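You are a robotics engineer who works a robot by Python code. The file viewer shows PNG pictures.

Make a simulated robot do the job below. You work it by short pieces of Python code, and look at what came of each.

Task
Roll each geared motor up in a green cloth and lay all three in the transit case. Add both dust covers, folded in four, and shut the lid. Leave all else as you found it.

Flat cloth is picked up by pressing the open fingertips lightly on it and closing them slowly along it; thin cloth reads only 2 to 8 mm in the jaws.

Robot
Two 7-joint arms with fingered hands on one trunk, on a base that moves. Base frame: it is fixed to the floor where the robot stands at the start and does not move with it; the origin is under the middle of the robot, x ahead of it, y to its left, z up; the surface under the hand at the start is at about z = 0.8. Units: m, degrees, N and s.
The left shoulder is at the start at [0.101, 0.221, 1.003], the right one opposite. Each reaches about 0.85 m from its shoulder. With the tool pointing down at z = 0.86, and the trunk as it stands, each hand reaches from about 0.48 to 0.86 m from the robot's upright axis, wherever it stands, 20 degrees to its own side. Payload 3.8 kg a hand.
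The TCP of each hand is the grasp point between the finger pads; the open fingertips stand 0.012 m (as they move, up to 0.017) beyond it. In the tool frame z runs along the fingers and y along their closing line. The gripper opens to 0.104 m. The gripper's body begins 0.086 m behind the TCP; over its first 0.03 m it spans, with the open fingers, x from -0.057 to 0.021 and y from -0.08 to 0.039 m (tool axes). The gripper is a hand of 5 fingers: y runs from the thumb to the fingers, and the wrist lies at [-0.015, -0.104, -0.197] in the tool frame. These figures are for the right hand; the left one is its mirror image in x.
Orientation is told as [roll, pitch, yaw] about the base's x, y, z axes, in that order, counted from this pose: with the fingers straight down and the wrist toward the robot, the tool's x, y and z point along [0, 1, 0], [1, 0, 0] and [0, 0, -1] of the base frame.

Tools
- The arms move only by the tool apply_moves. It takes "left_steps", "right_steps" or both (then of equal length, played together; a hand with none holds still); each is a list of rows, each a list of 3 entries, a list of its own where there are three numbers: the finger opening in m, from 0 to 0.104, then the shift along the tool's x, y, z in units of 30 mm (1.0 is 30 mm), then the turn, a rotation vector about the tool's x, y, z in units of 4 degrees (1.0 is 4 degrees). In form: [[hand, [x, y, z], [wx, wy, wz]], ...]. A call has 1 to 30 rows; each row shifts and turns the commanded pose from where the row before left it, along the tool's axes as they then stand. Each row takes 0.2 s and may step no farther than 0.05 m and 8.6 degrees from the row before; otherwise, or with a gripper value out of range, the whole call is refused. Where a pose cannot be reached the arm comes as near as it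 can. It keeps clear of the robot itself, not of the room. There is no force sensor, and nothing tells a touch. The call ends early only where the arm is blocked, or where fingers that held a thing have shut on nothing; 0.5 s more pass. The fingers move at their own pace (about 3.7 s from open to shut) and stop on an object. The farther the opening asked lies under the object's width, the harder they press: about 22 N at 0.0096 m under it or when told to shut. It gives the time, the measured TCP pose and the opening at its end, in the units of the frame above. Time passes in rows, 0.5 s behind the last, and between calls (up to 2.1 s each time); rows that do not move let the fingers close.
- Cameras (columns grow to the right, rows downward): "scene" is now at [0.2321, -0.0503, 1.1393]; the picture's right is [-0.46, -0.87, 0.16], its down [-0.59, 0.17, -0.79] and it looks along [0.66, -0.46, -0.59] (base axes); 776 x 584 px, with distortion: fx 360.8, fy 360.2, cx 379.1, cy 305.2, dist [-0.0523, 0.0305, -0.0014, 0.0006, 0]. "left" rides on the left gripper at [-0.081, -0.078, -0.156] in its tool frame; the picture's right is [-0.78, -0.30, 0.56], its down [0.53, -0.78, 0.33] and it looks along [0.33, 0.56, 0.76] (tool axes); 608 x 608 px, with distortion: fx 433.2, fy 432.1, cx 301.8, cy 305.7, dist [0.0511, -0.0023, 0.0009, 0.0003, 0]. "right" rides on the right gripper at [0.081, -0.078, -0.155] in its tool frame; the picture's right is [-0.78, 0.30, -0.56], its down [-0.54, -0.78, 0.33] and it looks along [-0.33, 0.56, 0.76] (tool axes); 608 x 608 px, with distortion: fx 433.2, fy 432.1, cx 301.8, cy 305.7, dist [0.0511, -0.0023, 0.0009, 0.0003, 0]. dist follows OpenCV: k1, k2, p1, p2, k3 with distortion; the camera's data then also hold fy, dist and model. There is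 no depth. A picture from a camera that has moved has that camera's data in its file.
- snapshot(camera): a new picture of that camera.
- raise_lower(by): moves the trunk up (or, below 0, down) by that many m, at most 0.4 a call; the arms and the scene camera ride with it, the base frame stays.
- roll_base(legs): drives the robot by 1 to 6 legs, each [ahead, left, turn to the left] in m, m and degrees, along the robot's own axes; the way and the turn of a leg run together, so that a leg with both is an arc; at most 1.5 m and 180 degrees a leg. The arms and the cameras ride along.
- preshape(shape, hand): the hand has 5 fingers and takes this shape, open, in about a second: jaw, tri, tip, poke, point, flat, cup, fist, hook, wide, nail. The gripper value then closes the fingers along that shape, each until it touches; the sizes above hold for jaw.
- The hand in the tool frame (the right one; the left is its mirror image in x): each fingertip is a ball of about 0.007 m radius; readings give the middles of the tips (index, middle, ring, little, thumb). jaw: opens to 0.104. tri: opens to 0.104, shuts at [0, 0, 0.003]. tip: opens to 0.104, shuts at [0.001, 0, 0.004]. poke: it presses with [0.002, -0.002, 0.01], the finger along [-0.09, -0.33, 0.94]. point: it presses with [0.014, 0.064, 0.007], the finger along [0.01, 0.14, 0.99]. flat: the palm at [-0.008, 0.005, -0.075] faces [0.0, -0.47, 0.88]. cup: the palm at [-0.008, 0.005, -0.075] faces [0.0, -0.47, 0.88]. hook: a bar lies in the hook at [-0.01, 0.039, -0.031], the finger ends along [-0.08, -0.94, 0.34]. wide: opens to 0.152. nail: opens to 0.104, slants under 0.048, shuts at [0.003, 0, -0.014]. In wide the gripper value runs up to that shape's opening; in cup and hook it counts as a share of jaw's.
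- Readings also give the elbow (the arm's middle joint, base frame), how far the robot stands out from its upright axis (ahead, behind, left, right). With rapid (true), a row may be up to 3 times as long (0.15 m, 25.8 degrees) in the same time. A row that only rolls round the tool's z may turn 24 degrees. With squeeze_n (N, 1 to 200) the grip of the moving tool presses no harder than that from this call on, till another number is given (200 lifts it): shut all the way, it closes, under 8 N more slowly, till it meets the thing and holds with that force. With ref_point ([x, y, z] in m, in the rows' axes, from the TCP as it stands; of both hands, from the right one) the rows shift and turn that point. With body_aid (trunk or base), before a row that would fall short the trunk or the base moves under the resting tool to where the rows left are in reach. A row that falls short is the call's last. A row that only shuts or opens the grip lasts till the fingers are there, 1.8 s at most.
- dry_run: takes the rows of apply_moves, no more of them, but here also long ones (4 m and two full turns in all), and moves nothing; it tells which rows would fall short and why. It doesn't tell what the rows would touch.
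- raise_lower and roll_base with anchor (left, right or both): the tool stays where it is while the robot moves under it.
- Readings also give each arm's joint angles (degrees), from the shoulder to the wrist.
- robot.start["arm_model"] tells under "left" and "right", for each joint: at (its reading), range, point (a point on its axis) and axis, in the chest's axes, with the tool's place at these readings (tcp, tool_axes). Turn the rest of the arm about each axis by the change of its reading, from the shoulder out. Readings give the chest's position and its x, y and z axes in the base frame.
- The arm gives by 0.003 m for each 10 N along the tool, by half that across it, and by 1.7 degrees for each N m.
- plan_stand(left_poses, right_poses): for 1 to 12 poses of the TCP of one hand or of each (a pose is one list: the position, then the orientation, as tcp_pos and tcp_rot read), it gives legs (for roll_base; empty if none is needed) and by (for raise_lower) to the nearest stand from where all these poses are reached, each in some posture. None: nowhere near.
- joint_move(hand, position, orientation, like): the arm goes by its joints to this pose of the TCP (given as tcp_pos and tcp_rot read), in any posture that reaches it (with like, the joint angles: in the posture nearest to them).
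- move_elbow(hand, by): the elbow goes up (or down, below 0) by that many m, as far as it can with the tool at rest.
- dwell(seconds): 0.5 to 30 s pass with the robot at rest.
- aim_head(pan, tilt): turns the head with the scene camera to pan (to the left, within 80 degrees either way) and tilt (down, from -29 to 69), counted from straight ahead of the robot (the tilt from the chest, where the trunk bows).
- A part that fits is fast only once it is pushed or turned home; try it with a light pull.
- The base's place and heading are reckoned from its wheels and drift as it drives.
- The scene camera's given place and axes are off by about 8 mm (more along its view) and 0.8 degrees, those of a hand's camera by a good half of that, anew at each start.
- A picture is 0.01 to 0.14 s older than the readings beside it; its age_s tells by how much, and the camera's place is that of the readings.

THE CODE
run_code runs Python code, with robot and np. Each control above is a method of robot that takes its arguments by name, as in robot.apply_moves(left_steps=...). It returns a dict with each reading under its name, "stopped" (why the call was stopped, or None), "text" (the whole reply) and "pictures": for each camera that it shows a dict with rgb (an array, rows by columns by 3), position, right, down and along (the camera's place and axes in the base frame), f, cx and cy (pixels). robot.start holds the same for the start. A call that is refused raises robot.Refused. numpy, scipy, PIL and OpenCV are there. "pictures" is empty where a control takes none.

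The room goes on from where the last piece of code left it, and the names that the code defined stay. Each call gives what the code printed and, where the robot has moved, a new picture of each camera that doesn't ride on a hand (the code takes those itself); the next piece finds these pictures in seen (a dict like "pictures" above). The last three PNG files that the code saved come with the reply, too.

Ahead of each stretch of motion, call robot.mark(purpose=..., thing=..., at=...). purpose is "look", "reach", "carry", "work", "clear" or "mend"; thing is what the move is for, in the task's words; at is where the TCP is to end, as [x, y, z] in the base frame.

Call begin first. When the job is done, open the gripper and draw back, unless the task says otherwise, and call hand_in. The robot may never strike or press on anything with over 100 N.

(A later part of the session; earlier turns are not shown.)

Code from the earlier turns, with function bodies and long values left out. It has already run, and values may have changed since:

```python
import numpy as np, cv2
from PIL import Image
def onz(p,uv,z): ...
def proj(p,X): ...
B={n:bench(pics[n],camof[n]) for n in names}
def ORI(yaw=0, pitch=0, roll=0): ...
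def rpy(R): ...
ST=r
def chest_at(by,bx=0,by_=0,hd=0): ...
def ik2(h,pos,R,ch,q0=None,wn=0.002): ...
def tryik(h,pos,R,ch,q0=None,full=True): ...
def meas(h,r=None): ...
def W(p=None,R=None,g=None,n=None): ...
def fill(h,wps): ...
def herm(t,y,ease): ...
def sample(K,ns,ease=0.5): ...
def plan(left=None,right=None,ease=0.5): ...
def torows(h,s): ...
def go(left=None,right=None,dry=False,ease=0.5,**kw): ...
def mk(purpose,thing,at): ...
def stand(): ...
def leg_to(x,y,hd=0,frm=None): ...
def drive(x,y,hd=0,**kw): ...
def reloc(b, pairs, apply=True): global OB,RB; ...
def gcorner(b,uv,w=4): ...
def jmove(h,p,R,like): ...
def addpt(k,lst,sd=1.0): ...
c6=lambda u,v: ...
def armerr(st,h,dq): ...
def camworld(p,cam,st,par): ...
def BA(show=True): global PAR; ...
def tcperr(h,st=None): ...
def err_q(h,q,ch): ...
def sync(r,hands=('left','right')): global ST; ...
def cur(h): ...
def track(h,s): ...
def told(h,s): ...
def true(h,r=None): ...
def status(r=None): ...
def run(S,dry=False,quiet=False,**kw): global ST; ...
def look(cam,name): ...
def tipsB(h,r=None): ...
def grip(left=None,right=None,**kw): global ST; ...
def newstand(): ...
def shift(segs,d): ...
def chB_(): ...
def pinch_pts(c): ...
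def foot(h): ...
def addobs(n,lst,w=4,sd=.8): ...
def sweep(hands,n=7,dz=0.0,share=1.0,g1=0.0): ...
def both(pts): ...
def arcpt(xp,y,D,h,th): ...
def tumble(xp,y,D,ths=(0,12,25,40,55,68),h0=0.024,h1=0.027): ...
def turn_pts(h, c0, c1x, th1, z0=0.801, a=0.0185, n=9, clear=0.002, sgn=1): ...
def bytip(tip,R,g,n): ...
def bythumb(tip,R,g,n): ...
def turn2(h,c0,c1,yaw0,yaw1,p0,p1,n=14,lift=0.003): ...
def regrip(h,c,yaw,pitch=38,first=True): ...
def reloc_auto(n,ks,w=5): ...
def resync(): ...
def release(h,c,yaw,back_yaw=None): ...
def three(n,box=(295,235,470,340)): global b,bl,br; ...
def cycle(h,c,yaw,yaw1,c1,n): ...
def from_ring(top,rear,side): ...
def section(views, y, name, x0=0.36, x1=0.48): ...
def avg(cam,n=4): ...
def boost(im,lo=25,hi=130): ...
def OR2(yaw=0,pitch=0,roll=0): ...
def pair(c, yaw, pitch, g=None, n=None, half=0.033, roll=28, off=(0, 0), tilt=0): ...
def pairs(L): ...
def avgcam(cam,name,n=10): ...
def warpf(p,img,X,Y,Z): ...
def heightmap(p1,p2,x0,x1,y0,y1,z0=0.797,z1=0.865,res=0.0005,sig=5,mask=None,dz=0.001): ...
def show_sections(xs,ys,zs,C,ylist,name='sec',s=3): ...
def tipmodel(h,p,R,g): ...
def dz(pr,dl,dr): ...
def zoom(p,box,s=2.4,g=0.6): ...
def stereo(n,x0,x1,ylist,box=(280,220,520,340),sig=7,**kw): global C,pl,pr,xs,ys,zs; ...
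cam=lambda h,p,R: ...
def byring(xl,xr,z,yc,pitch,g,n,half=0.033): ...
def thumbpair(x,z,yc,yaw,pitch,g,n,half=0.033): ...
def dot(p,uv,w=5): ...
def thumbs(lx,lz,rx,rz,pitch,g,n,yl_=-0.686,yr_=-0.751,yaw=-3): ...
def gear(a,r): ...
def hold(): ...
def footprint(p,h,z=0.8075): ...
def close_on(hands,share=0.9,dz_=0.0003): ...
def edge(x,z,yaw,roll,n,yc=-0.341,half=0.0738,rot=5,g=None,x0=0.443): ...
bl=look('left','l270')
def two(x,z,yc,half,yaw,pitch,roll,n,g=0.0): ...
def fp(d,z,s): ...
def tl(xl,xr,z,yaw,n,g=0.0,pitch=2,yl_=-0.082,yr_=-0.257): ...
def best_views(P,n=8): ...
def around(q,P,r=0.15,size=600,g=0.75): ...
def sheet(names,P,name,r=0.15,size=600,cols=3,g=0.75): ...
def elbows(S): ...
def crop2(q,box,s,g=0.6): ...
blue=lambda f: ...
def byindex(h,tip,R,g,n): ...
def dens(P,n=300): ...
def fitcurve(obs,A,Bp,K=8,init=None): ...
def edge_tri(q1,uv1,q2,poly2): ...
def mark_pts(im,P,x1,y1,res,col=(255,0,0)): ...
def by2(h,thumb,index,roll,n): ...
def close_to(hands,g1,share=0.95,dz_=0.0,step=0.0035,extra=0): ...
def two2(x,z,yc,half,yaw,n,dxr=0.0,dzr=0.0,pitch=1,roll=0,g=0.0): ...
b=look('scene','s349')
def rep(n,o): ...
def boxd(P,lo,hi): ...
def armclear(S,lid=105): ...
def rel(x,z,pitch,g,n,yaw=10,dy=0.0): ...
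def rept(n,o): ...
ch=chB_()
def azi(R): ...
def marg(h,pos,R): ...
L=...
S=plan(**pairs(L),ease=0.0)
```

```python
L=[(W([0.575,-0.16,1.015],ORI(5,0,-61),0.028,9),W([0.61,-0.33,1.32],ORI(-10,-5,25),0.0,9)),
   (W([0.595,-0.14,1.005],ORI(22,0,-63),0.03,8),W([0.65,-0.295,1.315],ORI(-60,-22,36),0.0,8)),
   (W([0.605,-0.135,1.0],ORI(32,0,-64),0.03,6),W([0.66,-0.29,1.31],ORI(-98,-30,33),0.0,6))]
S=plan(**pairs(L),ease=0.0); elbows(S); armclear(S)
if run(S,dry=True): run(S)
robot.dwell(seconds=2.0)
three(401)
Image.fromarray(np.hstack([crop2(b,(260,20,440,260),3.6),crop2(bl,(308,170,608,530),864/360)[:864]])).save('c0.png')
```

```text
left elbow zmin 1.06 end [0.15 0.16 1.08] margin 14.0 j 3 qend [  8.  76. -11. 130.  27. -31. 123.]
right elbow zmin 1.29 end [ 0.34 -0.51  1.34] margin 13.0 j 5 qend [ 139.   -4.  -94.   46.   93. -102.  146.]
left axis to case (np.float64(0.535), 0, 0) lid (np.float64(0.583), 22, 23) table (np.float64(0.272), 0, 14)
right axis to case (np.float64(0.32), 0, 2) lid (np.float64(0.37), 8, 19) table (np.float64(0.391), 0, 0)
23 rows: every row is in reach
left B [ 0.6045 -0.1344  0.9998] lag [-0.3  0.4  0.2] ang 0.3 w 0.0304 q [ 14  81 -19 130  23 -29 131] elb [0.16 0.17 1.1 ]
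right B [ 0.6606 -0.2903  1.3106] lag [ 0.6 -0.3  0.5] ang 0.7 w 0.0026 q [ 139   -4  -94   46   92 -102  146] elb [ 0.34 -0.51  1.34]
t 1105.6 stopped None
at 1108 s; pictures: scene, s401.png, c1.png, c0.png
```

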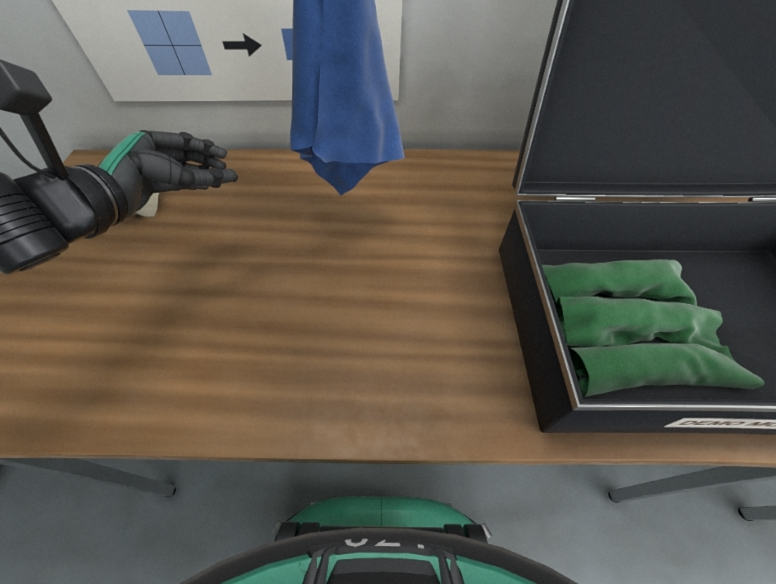

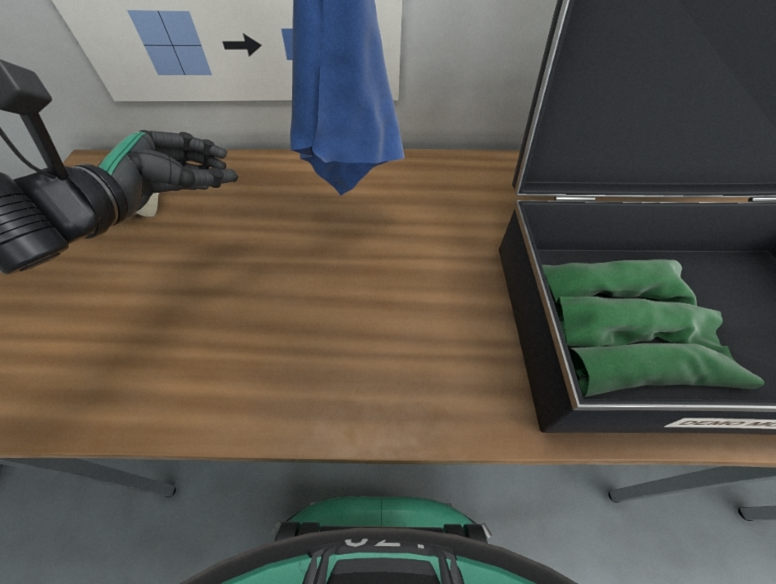

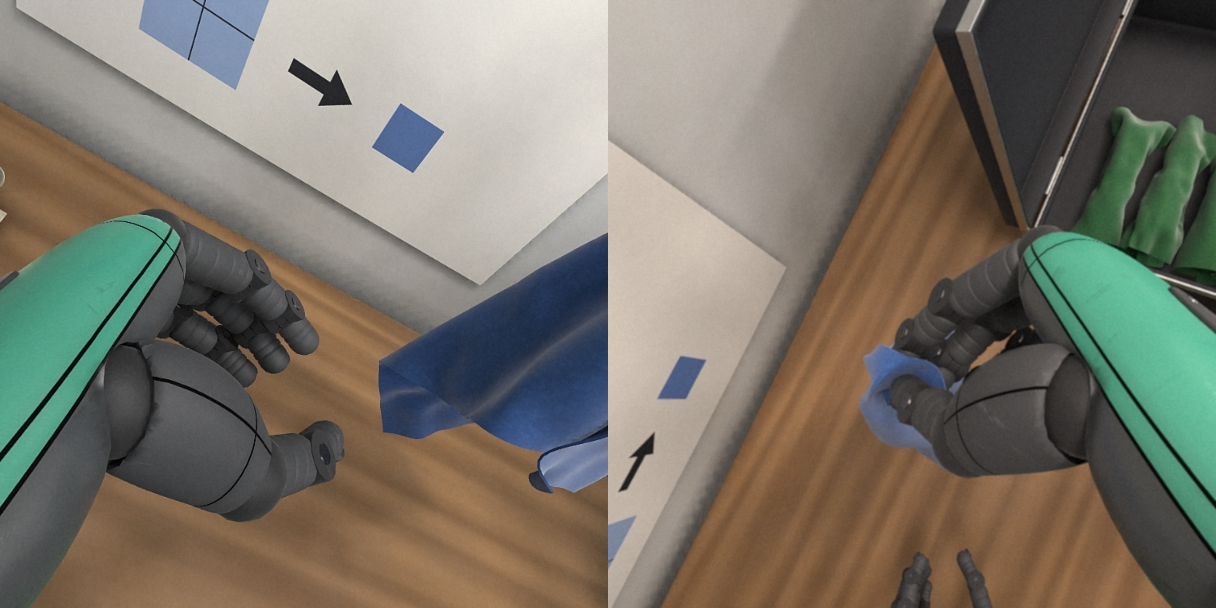

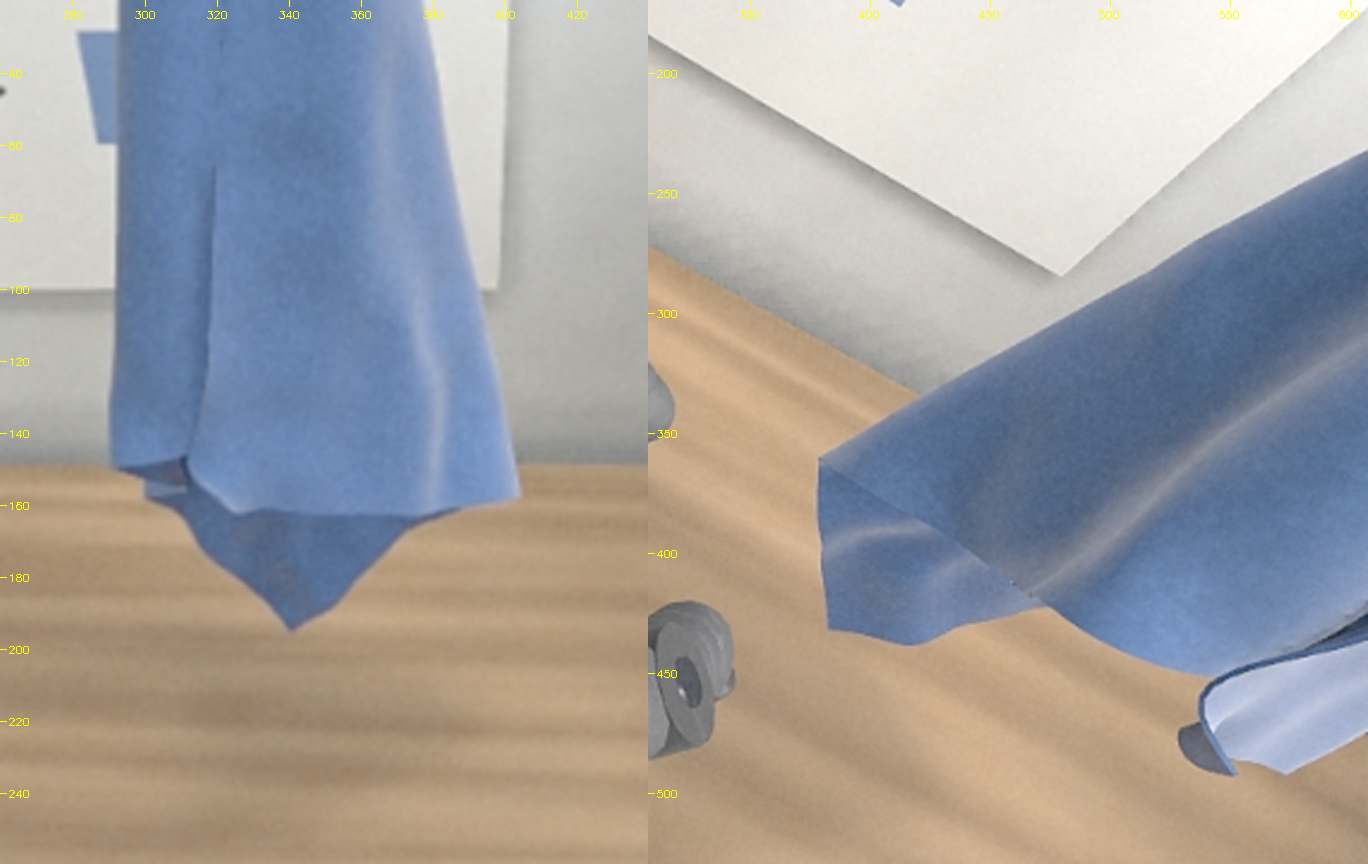

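```python
three(402)
P0=true('right')[0]
Image.fromarray(np.hstack([crop2(b,(285,110,365,200),9),crop2(bl,(508,410,608,510),8.1)[:810]])).save('c0.png')
rep('c a',[(b,(326,162)),(bl,(573,492))]); rep('c b',[(b,(312,156)),(bl,(552,492))]); rep('c c',[(b,(311,147)),(bl,(538,462))]); rep('low',[(b,(341,195)),(bl,(383,431))])
```

```text
c a [ 0.6125 -0.2693  1.0045] [[np.float64(0.5), np.float64(-3.9)], [np.float64(-6.7), np.float64(7.9)]] dist from pinch 0.311 in L [566. 500.] in R [376. 436.] in S [326. 158.]
c b [ 0.6069 -0.2527  1.011 ] [[np.float64(-0.0), np.float64(0.1)], [np.float64(0.2), np.float64(-0.2)]] dist from pinch 0.307 in L [552. 492.] in R [375. 454.] in S [312. 156.]
c c [ 0.6208 -0.2497  1.0121] [[np.float64(-0.2), np.float64(1.7)], [np.float64(3.0), np.float64(-3.3)]] dist from pinch 0.304 in L [541. 459.] in R [361. 451.] in S [311. 149.]
low [ 0.7236 -0.2662  0.8561] [[np.float64(-0.0), np.float64(0.2)], [np.float64(0.2), np.float64(-0.2)]] dist from pinch 0.459 in L [383. 431.] in R [302. 397.] in S [341. 195.]
at 1108 s; pictures: s402.png, c1.png, c0.png
```

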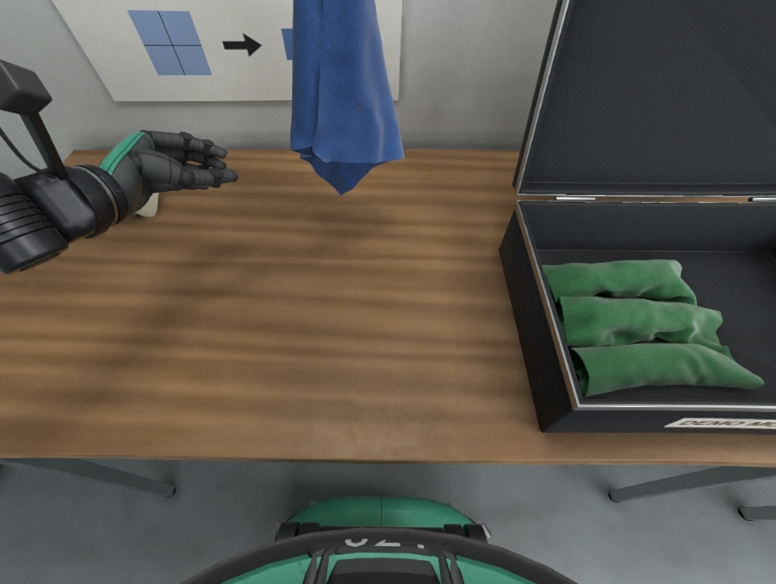

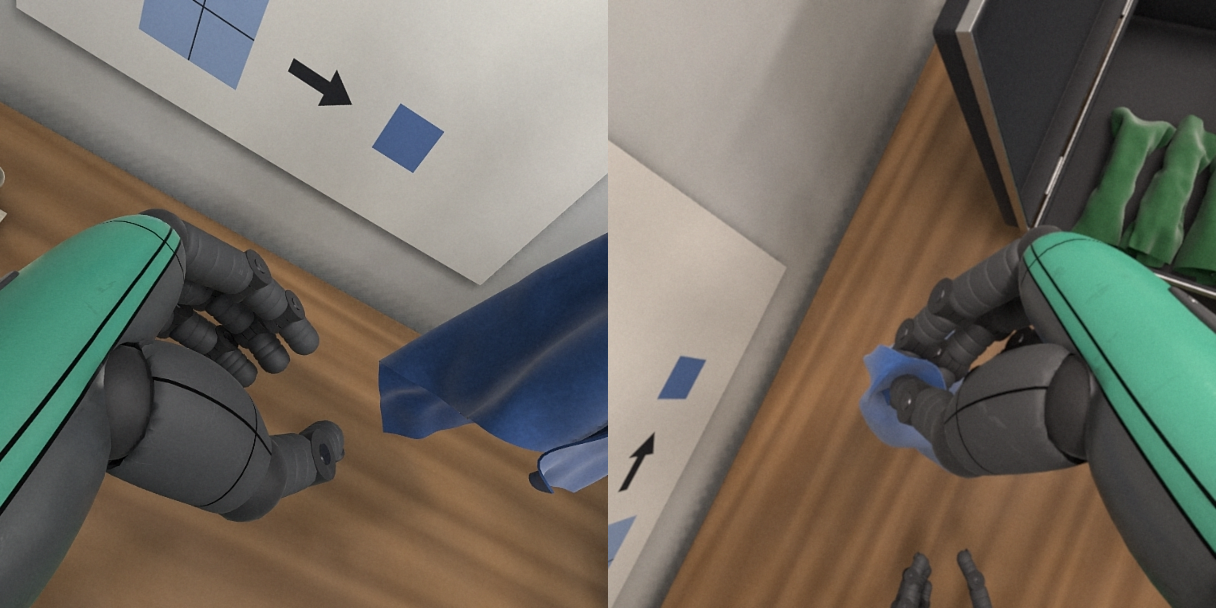

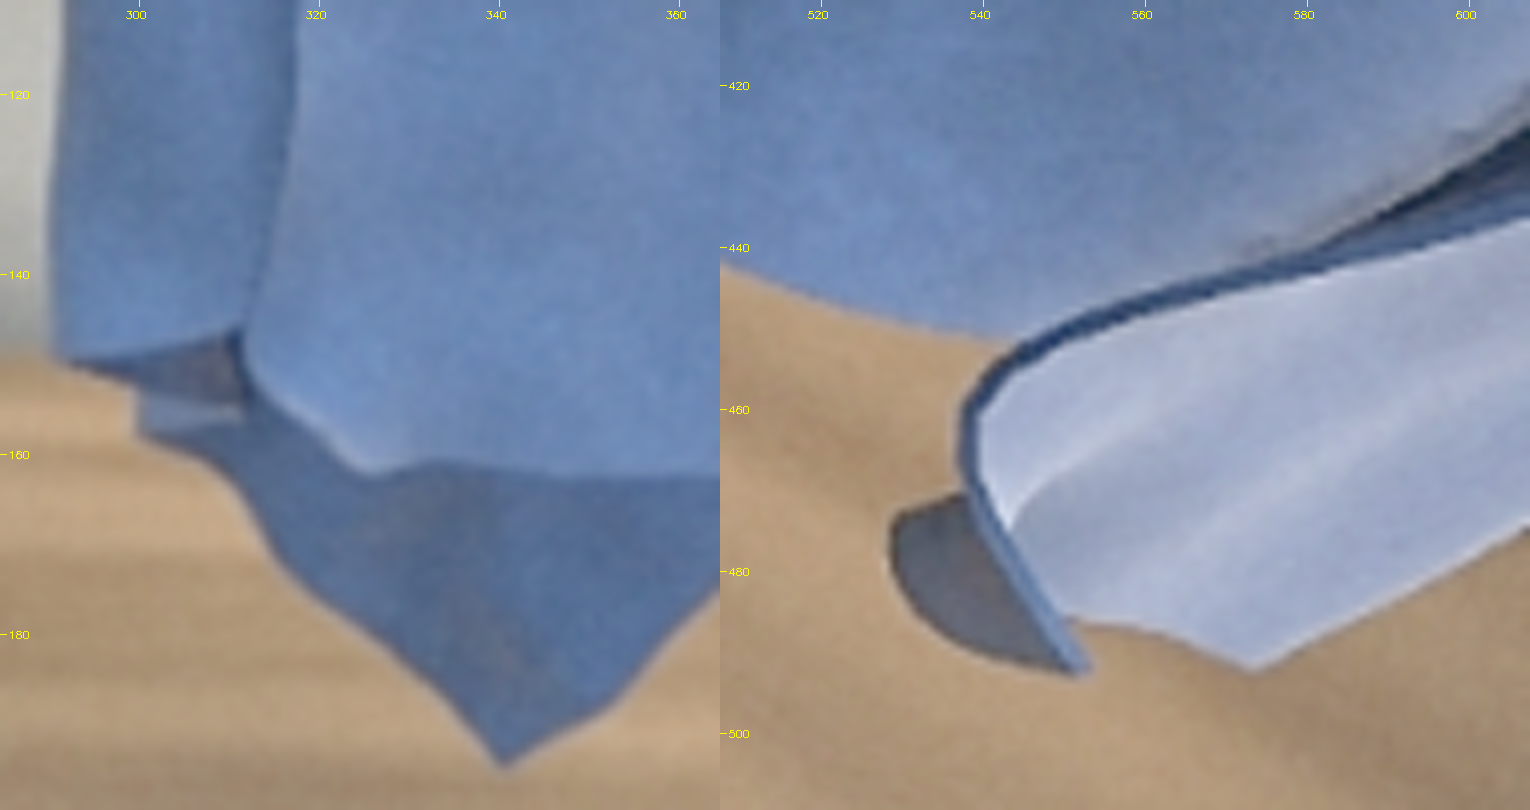

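```python
rep('tip',[(b,(325.5,161.5)),(bl,(552,492))])
pe=[(607,435),(580,442),(560,446),(545,453),(539,460),(538,467),(543,478),(552,492)]
for uv in [(317.5,100),(317,115),(315.5,130),(313,142),(312,149),(316,155),(321,158.5)]: print(uv,edge_tri(b,uv,bl,pe))
ph=[(552,492),(540,490),(531,484),(529,476),(538,470),(550,486),(562,488),(573,492),(590,484),(607,474)]
for uv in [(333,161),(345,162),(360,162.5),(378,162)]: 
    print('hem',uv,[ (onz(b,uv,z).round(3).tolist(),proj(bl,onz(b,uv,z)).round().tolist()) for z in (0.985,1.0,1.015)])
pl_=[(380,361),(420,385),(470,420),(500,440),(530,450),(545,451)]
for uv in [(292,149),(302,148),(310,146)]: print('left lobe hem',uv,edge_tri(b,uv,bl,pl_))
```

```text
tip [ 0.6163 -0.2673  0.9987] [[np.float64(0.2), np.float64(-1.2)], [np.float64(-2.0), np.float64(2.3)]] dist from pinch 0.316 in L [550. 494.] in R [372. 436.] in S [326. 160.]
(317.5, 100) (array([ 0.632 , -0.2614,  1.0509]), np.float64(64.1))
(317, 115) (array([ 0.629 , -0.2607,  1.0436]), np.float64(27.8))
(315.5, 130) (array([ 0.625 , -0.2584,  1.0344]), np.float64(0.0))
(313, 142) (array([ 0.6253, -0.2529,  1.0185]), np.float64(0.0))
(312, 149) (array([ 0.6223, -0.2509,  1.0109]), np.float64(0.3))
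(316, 155) (array([ 0.617 , -0.2558,  1.0058]), np.float64(0.0))
(321, 158.5) (array([ 0.6134, -0.2623,  1.0036]), np.float64(0.9))
hem (333, 161) [([0.635, -0.274, 0.985], [529.0, 474.0]), ([0.613, -0.277, 1.0], [571.0, 509.0]), ([0.591, -0.281, 1.015], [626.0, 555.0])]
hem (345, 162) [([0.633, -0.29, 0.985], [554.0, 490.0]), ([0.611, -0.292, 1.0], [599.0, 527.0]), ([0.589, -0.295, 1.015], [657.0, 575.0])]
hem (360, 162.5) [([0.632, -0.31, 0.985], [585.0, 508.0]), ([0.61, -0.311, 1.0], [631.0, 545.0]), ([0.588, -0.313, 1.015], [692.0, 595.0])]
hem (378, 162) [([0.633, -0.334, 0.985], [620.0, 523.0]), ([0.611, -0.334, 1.0], [668.0, 562.0]), ([0.589, -0.334, 1.015], [731.0, 612.0])]
left lobe hem (292, 149) (array([ 0.6177, -0.2268,  1.0137]), np.float64(0.0))
left lobe hem (302, 148) (array([ 0.62  , -0.239 ,  1.0136]), np.float64(0.0))
left lobe hem (310, 146) (array([ 0.6235, -0.2487,  1.0141]), np.float64(0.3))
at 1108 s; pictures: none, as the robot has not moved
```

```python
rep('far left fold',[(b,(300,158)),(bl,(380,361))])
print([ (uv,edge_tri(b,uv,bl,[(380,361),(381,400),(383,431)])) for uv in [(308,161),(316,173),(330,184)]])
print([ (uv,edge_tri(b,uv,bl,[(383,431),(400,436),(420,438),(445,430),(472,422)])) for uv in [(352,188),(362,177),(373,166)]])
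for z in (0.96,0.98,1.0): X=onz(b,(404,158),z); print('right fold',X.round(3),np.linalg.norm(X-P0).round(3))
qr=avgcam('right','r403',6)
Image.fromarray(np.hstack([crop2(qr,(230,310,390,480),5),crop2(B['r400'],(130,320,350,490),5)])).save('c0.png')
Image.fromarray(crop2(B['r400'],(0,320,350,608),3)).save('c1.png')
```

```text
far left fold [ 0.7138 -0.2092  0.9362] [[np.float64(-0.0), np.float64(0.2)], [np.float64(0.3), np.float64(-0.4)]] dist from pinch 0.387 in L [380. 361.] in R [281. 442.] in S [300. 158.]
[((308, 161), (array([ 0.7274, -0.2179,  0.9219]), np.float64(0.0))), ((316, 173), (array([ 0.7181, -0.2298,  0.9059]), np.float64(0.0))), ((330, 184), (array([ 0.7257, -0.2491,  0.8782]), np.float64(0.0)))]
[((352, 188), (array([ 0.7159, -0.2876,  0.8777]), np.float64(0.0))), ((362, 177), (array([ 0.7258, -0.3048,  0.8928]), np.float64(0.2))), ((373, 166), (array([ 0.7373, -0.323 ,  0.9042]), np.float64(3.8)))]
right fold [ 0.68  -0.371  0.96 ] 0.36
right fold [ 0.65  -0.369  0.98 ] 0.34
right fold [ 0.62  -0.367  1.   ] 0.322
at 1108 s; pictures: r403.png, c0.png, c1.png
```

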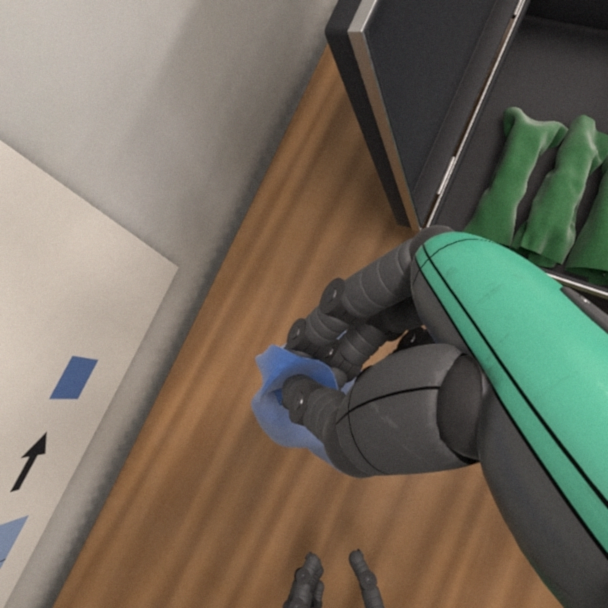

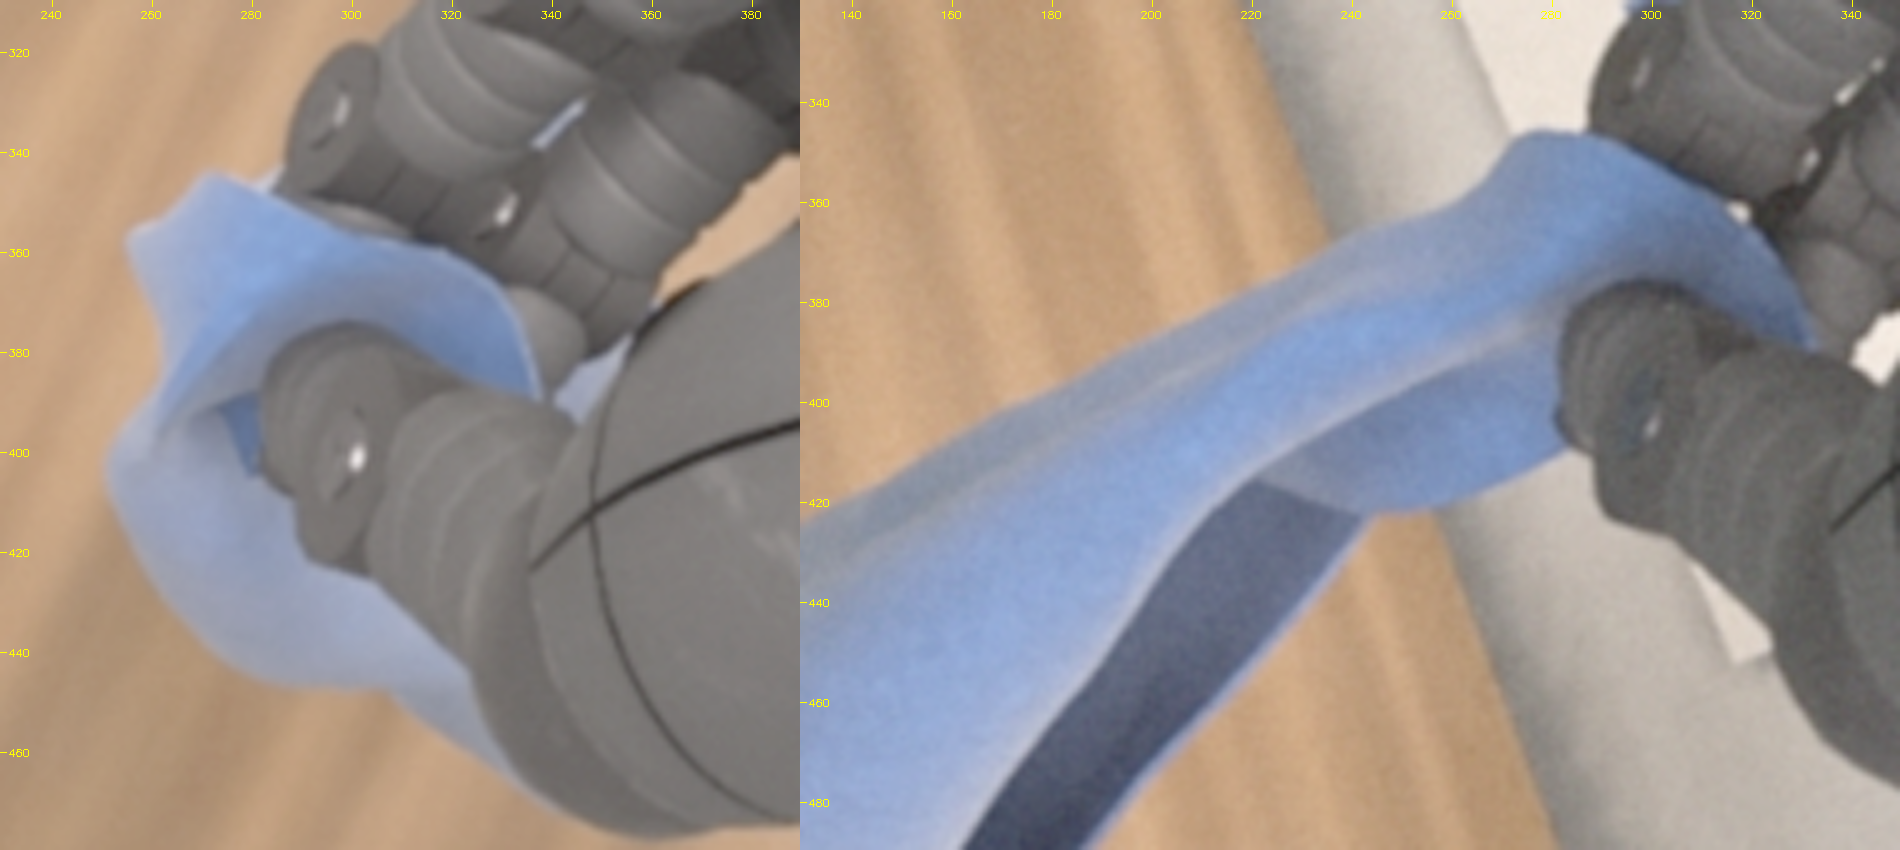

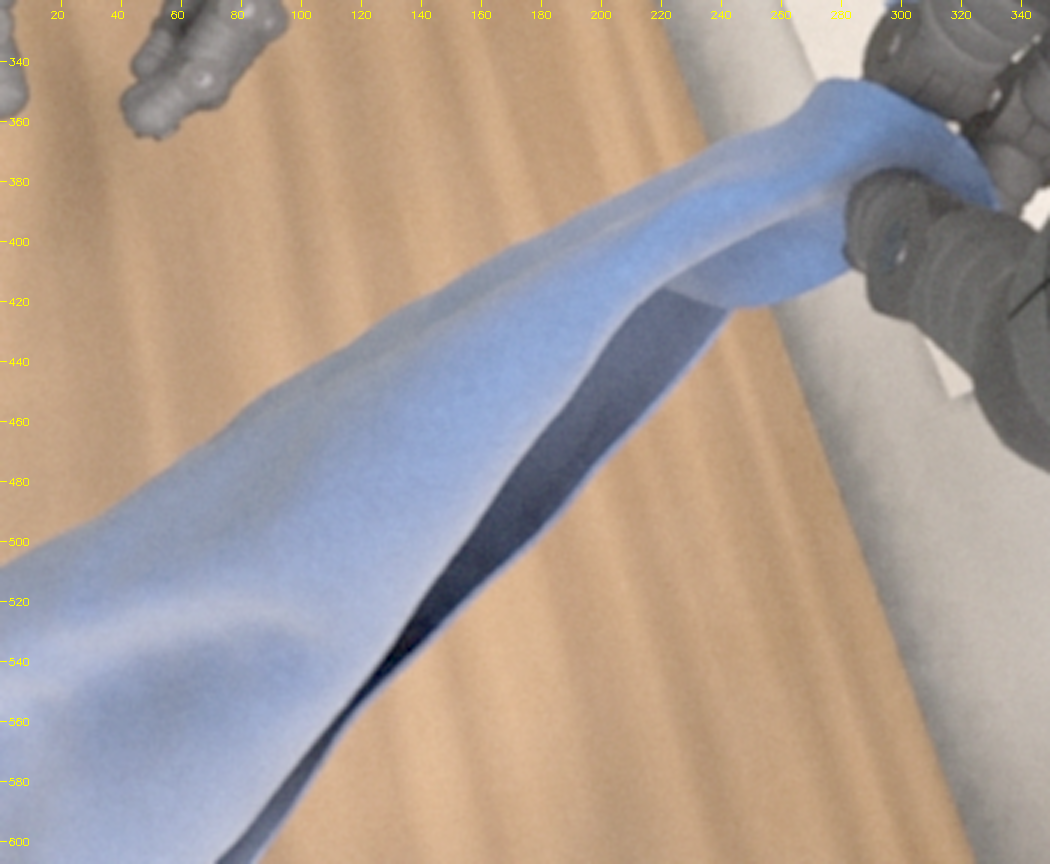

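```python
ch=chB_()
for pos in ([0.52,-0.36,1.30],[0.56,-0.42,1.30]):
  print('R',pos)
  for roll,pitch in ((-20,20),(-45,0),(-45,20),(-45,40),(-65,20)):
    print(roll,pitch,[ (yaw,round(azi(ORI(yaw,pitch,roll))),marg('right',pos,ORI(yaw,pitch,roll))) for yaw in (30,60,90,110,130,150)])
for pos in ([0.55,-0.30,0.98],[0.50,-0.30,0.98],[0.58,-0.38,0.98]):
  print('L',pos)
  for roll in (-30,-45,-62):
    print(roll,[ (yaw,marg('left',pos,ORI(yaw,0,roll))) for yaw in (-40,-60,-75,-90,-105)])
```

```text
R [0.52, -0.36, 1.3]
-20 20 [(30, 37, 29.0), (60, 67, 36.0), (90, 97, -1), (110, 117, -1), (130, 137, -1), (150, 157, -1)]
-45 0 [(30, 30, 14.0), (60, 60, 27.0), (90, 90, -1), (110, 110, -1), (130, 130, -1), (150, 150, -1)]
-45 20 [(30, 44, 23.0), (60, 74, 24.0), (90, 104, -1), (110, 124, -1), (130, 144, -1), (150, 164, -1)]
-45 40 [(30, 61, 15.0), (60, 91, 17.0), (90, 121, -1), (110, 141, -1), (130, 161, -1), (150, -179, -1)]
-65 20 [(30, 48, 19.0), (60, 78, -1), (90, 108, -1), (110, 128, -1), (130, 148, -1), (150, 168, -1)]
R [0.56, -0.42, 1.3]
-20 20 [(30, 37, 32.0), (60, 67, 41.0), (90, 97, -1), (110, 117, -1), (130, 137, -1), (150, 157, -1)]
-45 0 [(30, 30, 17.0), (60, 60, 30.0), (90, 90, -1), (110, 110, -1), (130, 130, -1), (150, 150, -1)]
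-45 20 [(30, 44, 27.0), (60, 74, 28.0), (90, 104, -1), (110, 124, -1), (130, 144, -1), (150, 164, -1)]
-45 40 [(30, 61, 16.0), (60, 91, 24.0), (90, 121, -1), (110, 141, -1), (130, 161, -1), (150, -179, -1)]
-65 20 [(30, 48, 23.0), (60, 78, -1), (90, 108, -1), (110, 128, -1), (130, 148, -1), (150, 168, -1)]
L [0.55, -0.3, 0.98]
-30 [(-40, 37.0), (-60, 20.0), (-75, 25.0), (-90, 34.0), (-105, 22.0)]
-45 [(-40, 44.0), (-60, 19.0), (-75, 27.0), (-90, 21.0), (-105, 5.0)]
-62 [(-40, 48.0), (-60, 20.0), (-75, 15.0), (-90, 1.0), (-105, -1)]
L [0.5, -0.3, 0.98]
-30 [(-40, 25.0), (-60, 10.0), (-75, 13.0), (-90, 33.0), (-105, 29.0)]
-45 [(-40, 31.0), (-60, 16.0), (-75, 24.0), (-90, 31.0), (-105, 18.0)]
-62 [(-40, 16.0), (-60, 19.0), (-75, 23.0), (-90, 18.0), (-105, 1.0)]
L [0.58, -0.38, 0.98]
-30 [(-40, 48.0), (-60, 43.0), (-75, 26.0), (-90, 31.0), (-105, 12.0)]
-45 [(-40, 52.0), (-60, 19.0), (-75, 25.0), (-90, 7.0), (-105, -1)]
-62 [(-40, 47.0), (-60, 19.0), (-75, 16.0), (-90, -1), (-105, -1)]
at 1108 s; pictures: none, as the robot has not moved
```

```python
L=[(W([0.61,-0.14,1.005],ORI(15,0,-62),0.03,9),W([0.62,-0.33,1.315],ORI(-40,-12,20),0.0,9)),
   (W([0.615,-0.16,1.01],ORI(-10,0,-56),0.028,10),W([0.57,-0.36,1.315],ORI(25,10,-10),0.0,10)),
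   (W([0.62,-0.19,1.015],ORI(-35,0,-50),0.028,8),W([0.53,-0.37,1.31],ORI(72,22,-33),0.0,8)),
   (W([0.62,-0.21,1.02],ORI(-55,0,-45),0.028,6),W([0.52,-0.37,1.31],ORI(105,25,-38),0.0,6))]
S=plan(**pairs(L),ease=0.0); elbows(S); armclear(S); ok=run(S,dry=True); print(azi(ORI(105,25,-38)))
```

```text
left elbow zmin 1.04 end [0.37 0.02 1.07] margin 15.0 j 3 qend [ 74.  33. -43.  61. 111. -94. -13.]
right elbow zmin 1.2 end [ 0.35 -0.75  1.2 ] margin 13.0 j 5 qend [106.  45. -53.  96. 131. -69. -64.]
left axis to case (np.float64(0.534), 31, 1) lid (np.float64(0.51), 32, 23) table (np.float64(0.24), 23, 11)
right axis to case (np.float64(0.287), 32, 7) lid (np.float64(0.32), 32, 22) table (np.float64(0.381), 32, 4)
33 rows: every row is in reach
121.01811931220347
at 1108 s; pictures: scene
```

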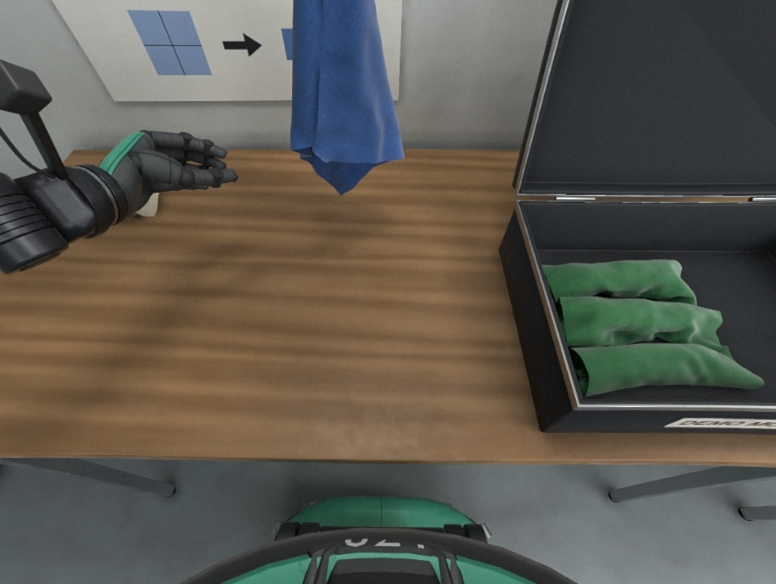

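```python
mk('mend','blue dust cover',[0.52,-0.37,1.31])
run(S)
robot.dwell(seconds=2.0)
three(404)
Image.fromarray(np.hstack([crop2(b,(320,100,500,340),3.6),crop2(bl,(308,200,608,560),864/360)[:864]])).save('c0.png')
```

```text
left B [ 0.6201 -0.2098  1.0193] lag [ 0.   0.2 -0.6] ang 0.4 w 0.0297 q [ 74  33 -44  61 112 -94 -13] elb [0.37 0.02 1.07]
right B [ 0.5203 -0.3696  1.3092] lag [ 0.4  0.2 -0.7] ang 0.4 w 0.0023 q [108  46 -56  95 134 -67 -67] elb [ 0.34 -0.76  1.21]
t 1116.3 stopped None
at 1119 s; pictures: scene, s404.png, c1.png, c0.png
```

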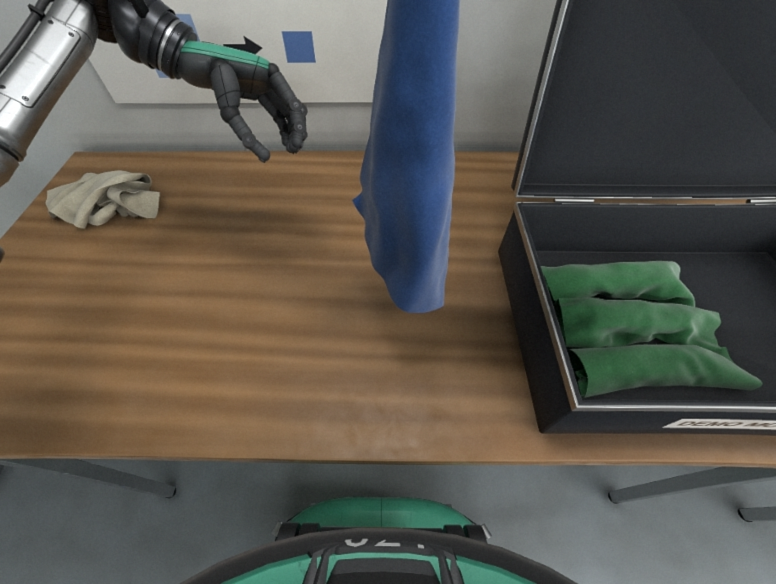

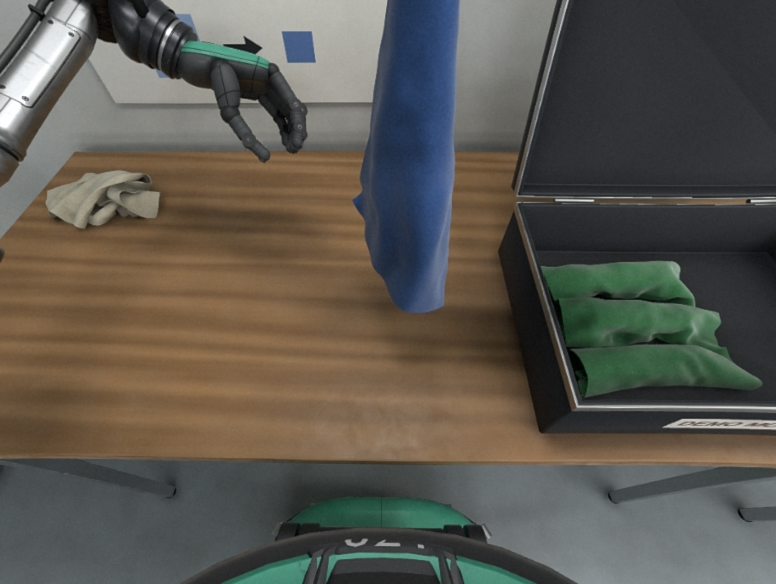

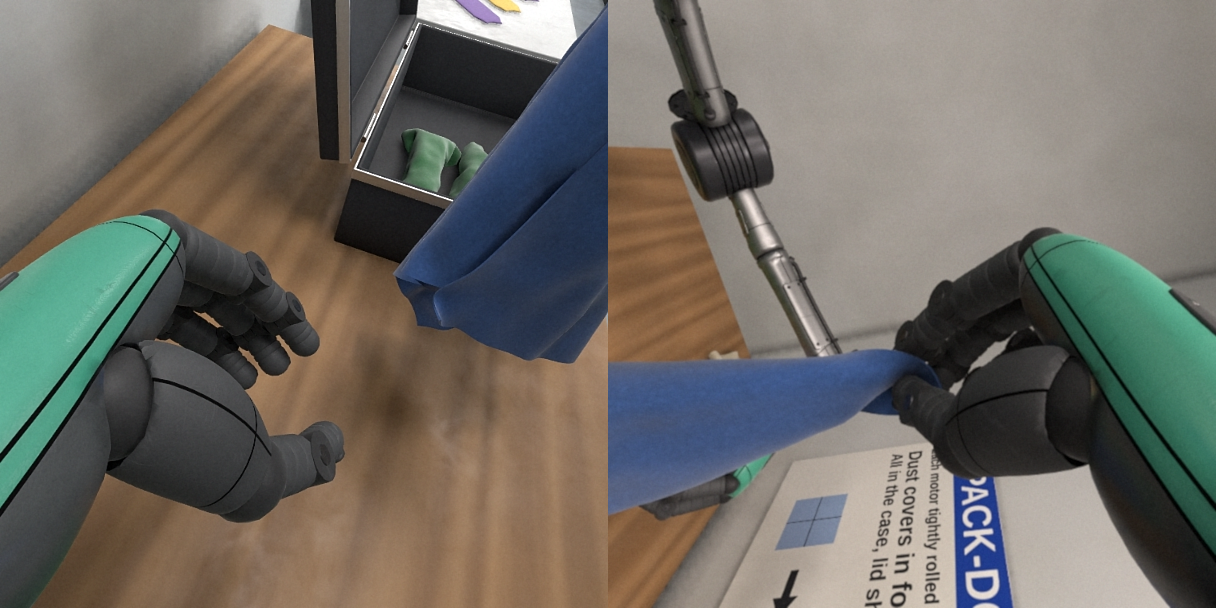

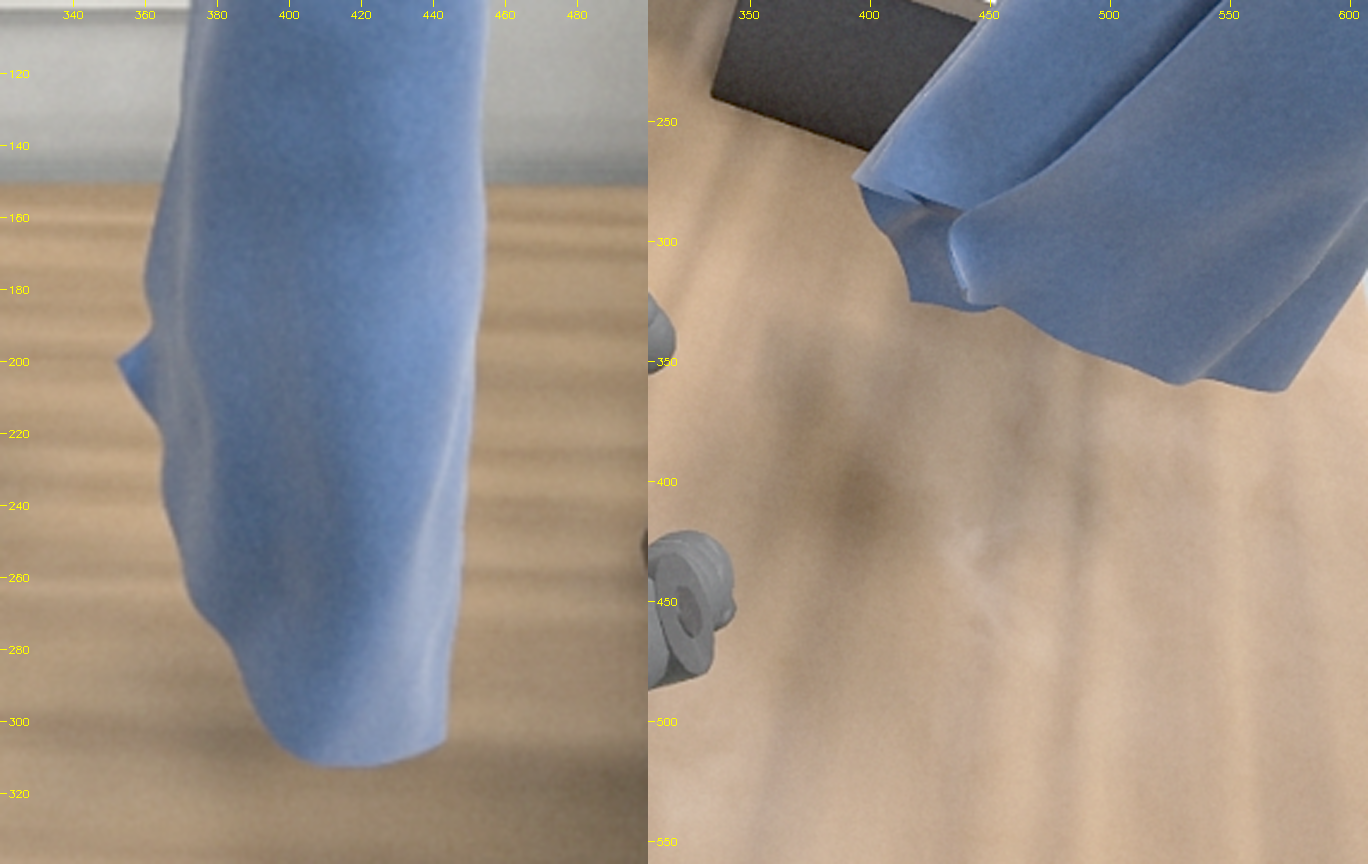

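```python
three(405)
P0=true('right')[0]
Image.fromarray(np.hstack([crop2(b,(335,150,415,280),7),crop2(bl,(385,230,545,370),6.5)[:910]])).save('c0.png')
for n,uv in (('tip',(441,322)),('bend',(434,295)),('hem1',(455,327)),('hem2',(490,345)),('fold',(528,360)),('inner',(394,273)),('low',(417,325))):
    print(n,[(onz(bl,uv,z).round(3).tolist(),proj(b,onz(bl,uv,z)).round().tolist(),round(float(np.linalg.norm(onz(bl,uv,z)-P0)),3)) for z in (0.96,0.98,1.0)])
```

```text
tip [([0.55, -0.325, 0.96], [370.0, 222.0], 0.353), ([0.556, -0.306, 0.98], [355.0, 206.0], 0.337), ([0.563, -0.288, 1.0], [339.0, 189.0], 0.323)]
bend [([0.557, -0.347, 0.96], [387.0, 218.0], 0.352), ([0.563, -0.326, 0.98], [371.0, 202.0], 0.335), ([0.569, -0.306, 1.0], [354.0, 186.0], 0.319)]
hem1 [([0.54, -0.325, 0.96], [370.0, 227.0], 0.353), ([0.547, -0.306, 0.98], [354.0, 210.0], 0.336), ([0.555, -0.288, 1.0], [338.0, 193.0], 0.322)]
hem2 [([0.516, -0.32, 0.96], [365.0, 241.0], 0.353), ([0.526, -0.302, 0.98], [350.0, 223.0], 0.336), ([0.535, -0.284, 1.0], [333.0, 204.0], 0.321)]
fold [([0.491, -0.319, 0.96], [363.0, 256.0], 0.354), ([0.503, -0.301, 0.98], [347.0, 237.0], 0.337), ([0.515, -0.283, 1.0], [331.0, 216.0], 0.321)]
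inner [([0.588, -0.355, 0.96], [393.0, 202.0], 0.356), ([0.591, -0.334, 0.98], [377.0, 188.0], 0.339), ([0.594, -0.312, 1.0], [360.0, 173.0], 0.323)]
low [([0.565, -0.315, 0.96], [363.0, 213.0], 0.356), ([0.57, -0.298, 0.98], [348.0, 198.0], 0.341), ([0.575, -0.28, 1.0], [333.0, 182.0], 0.327)]
at 1119 s; pictures: s405.png, c1.png, c0.png
```

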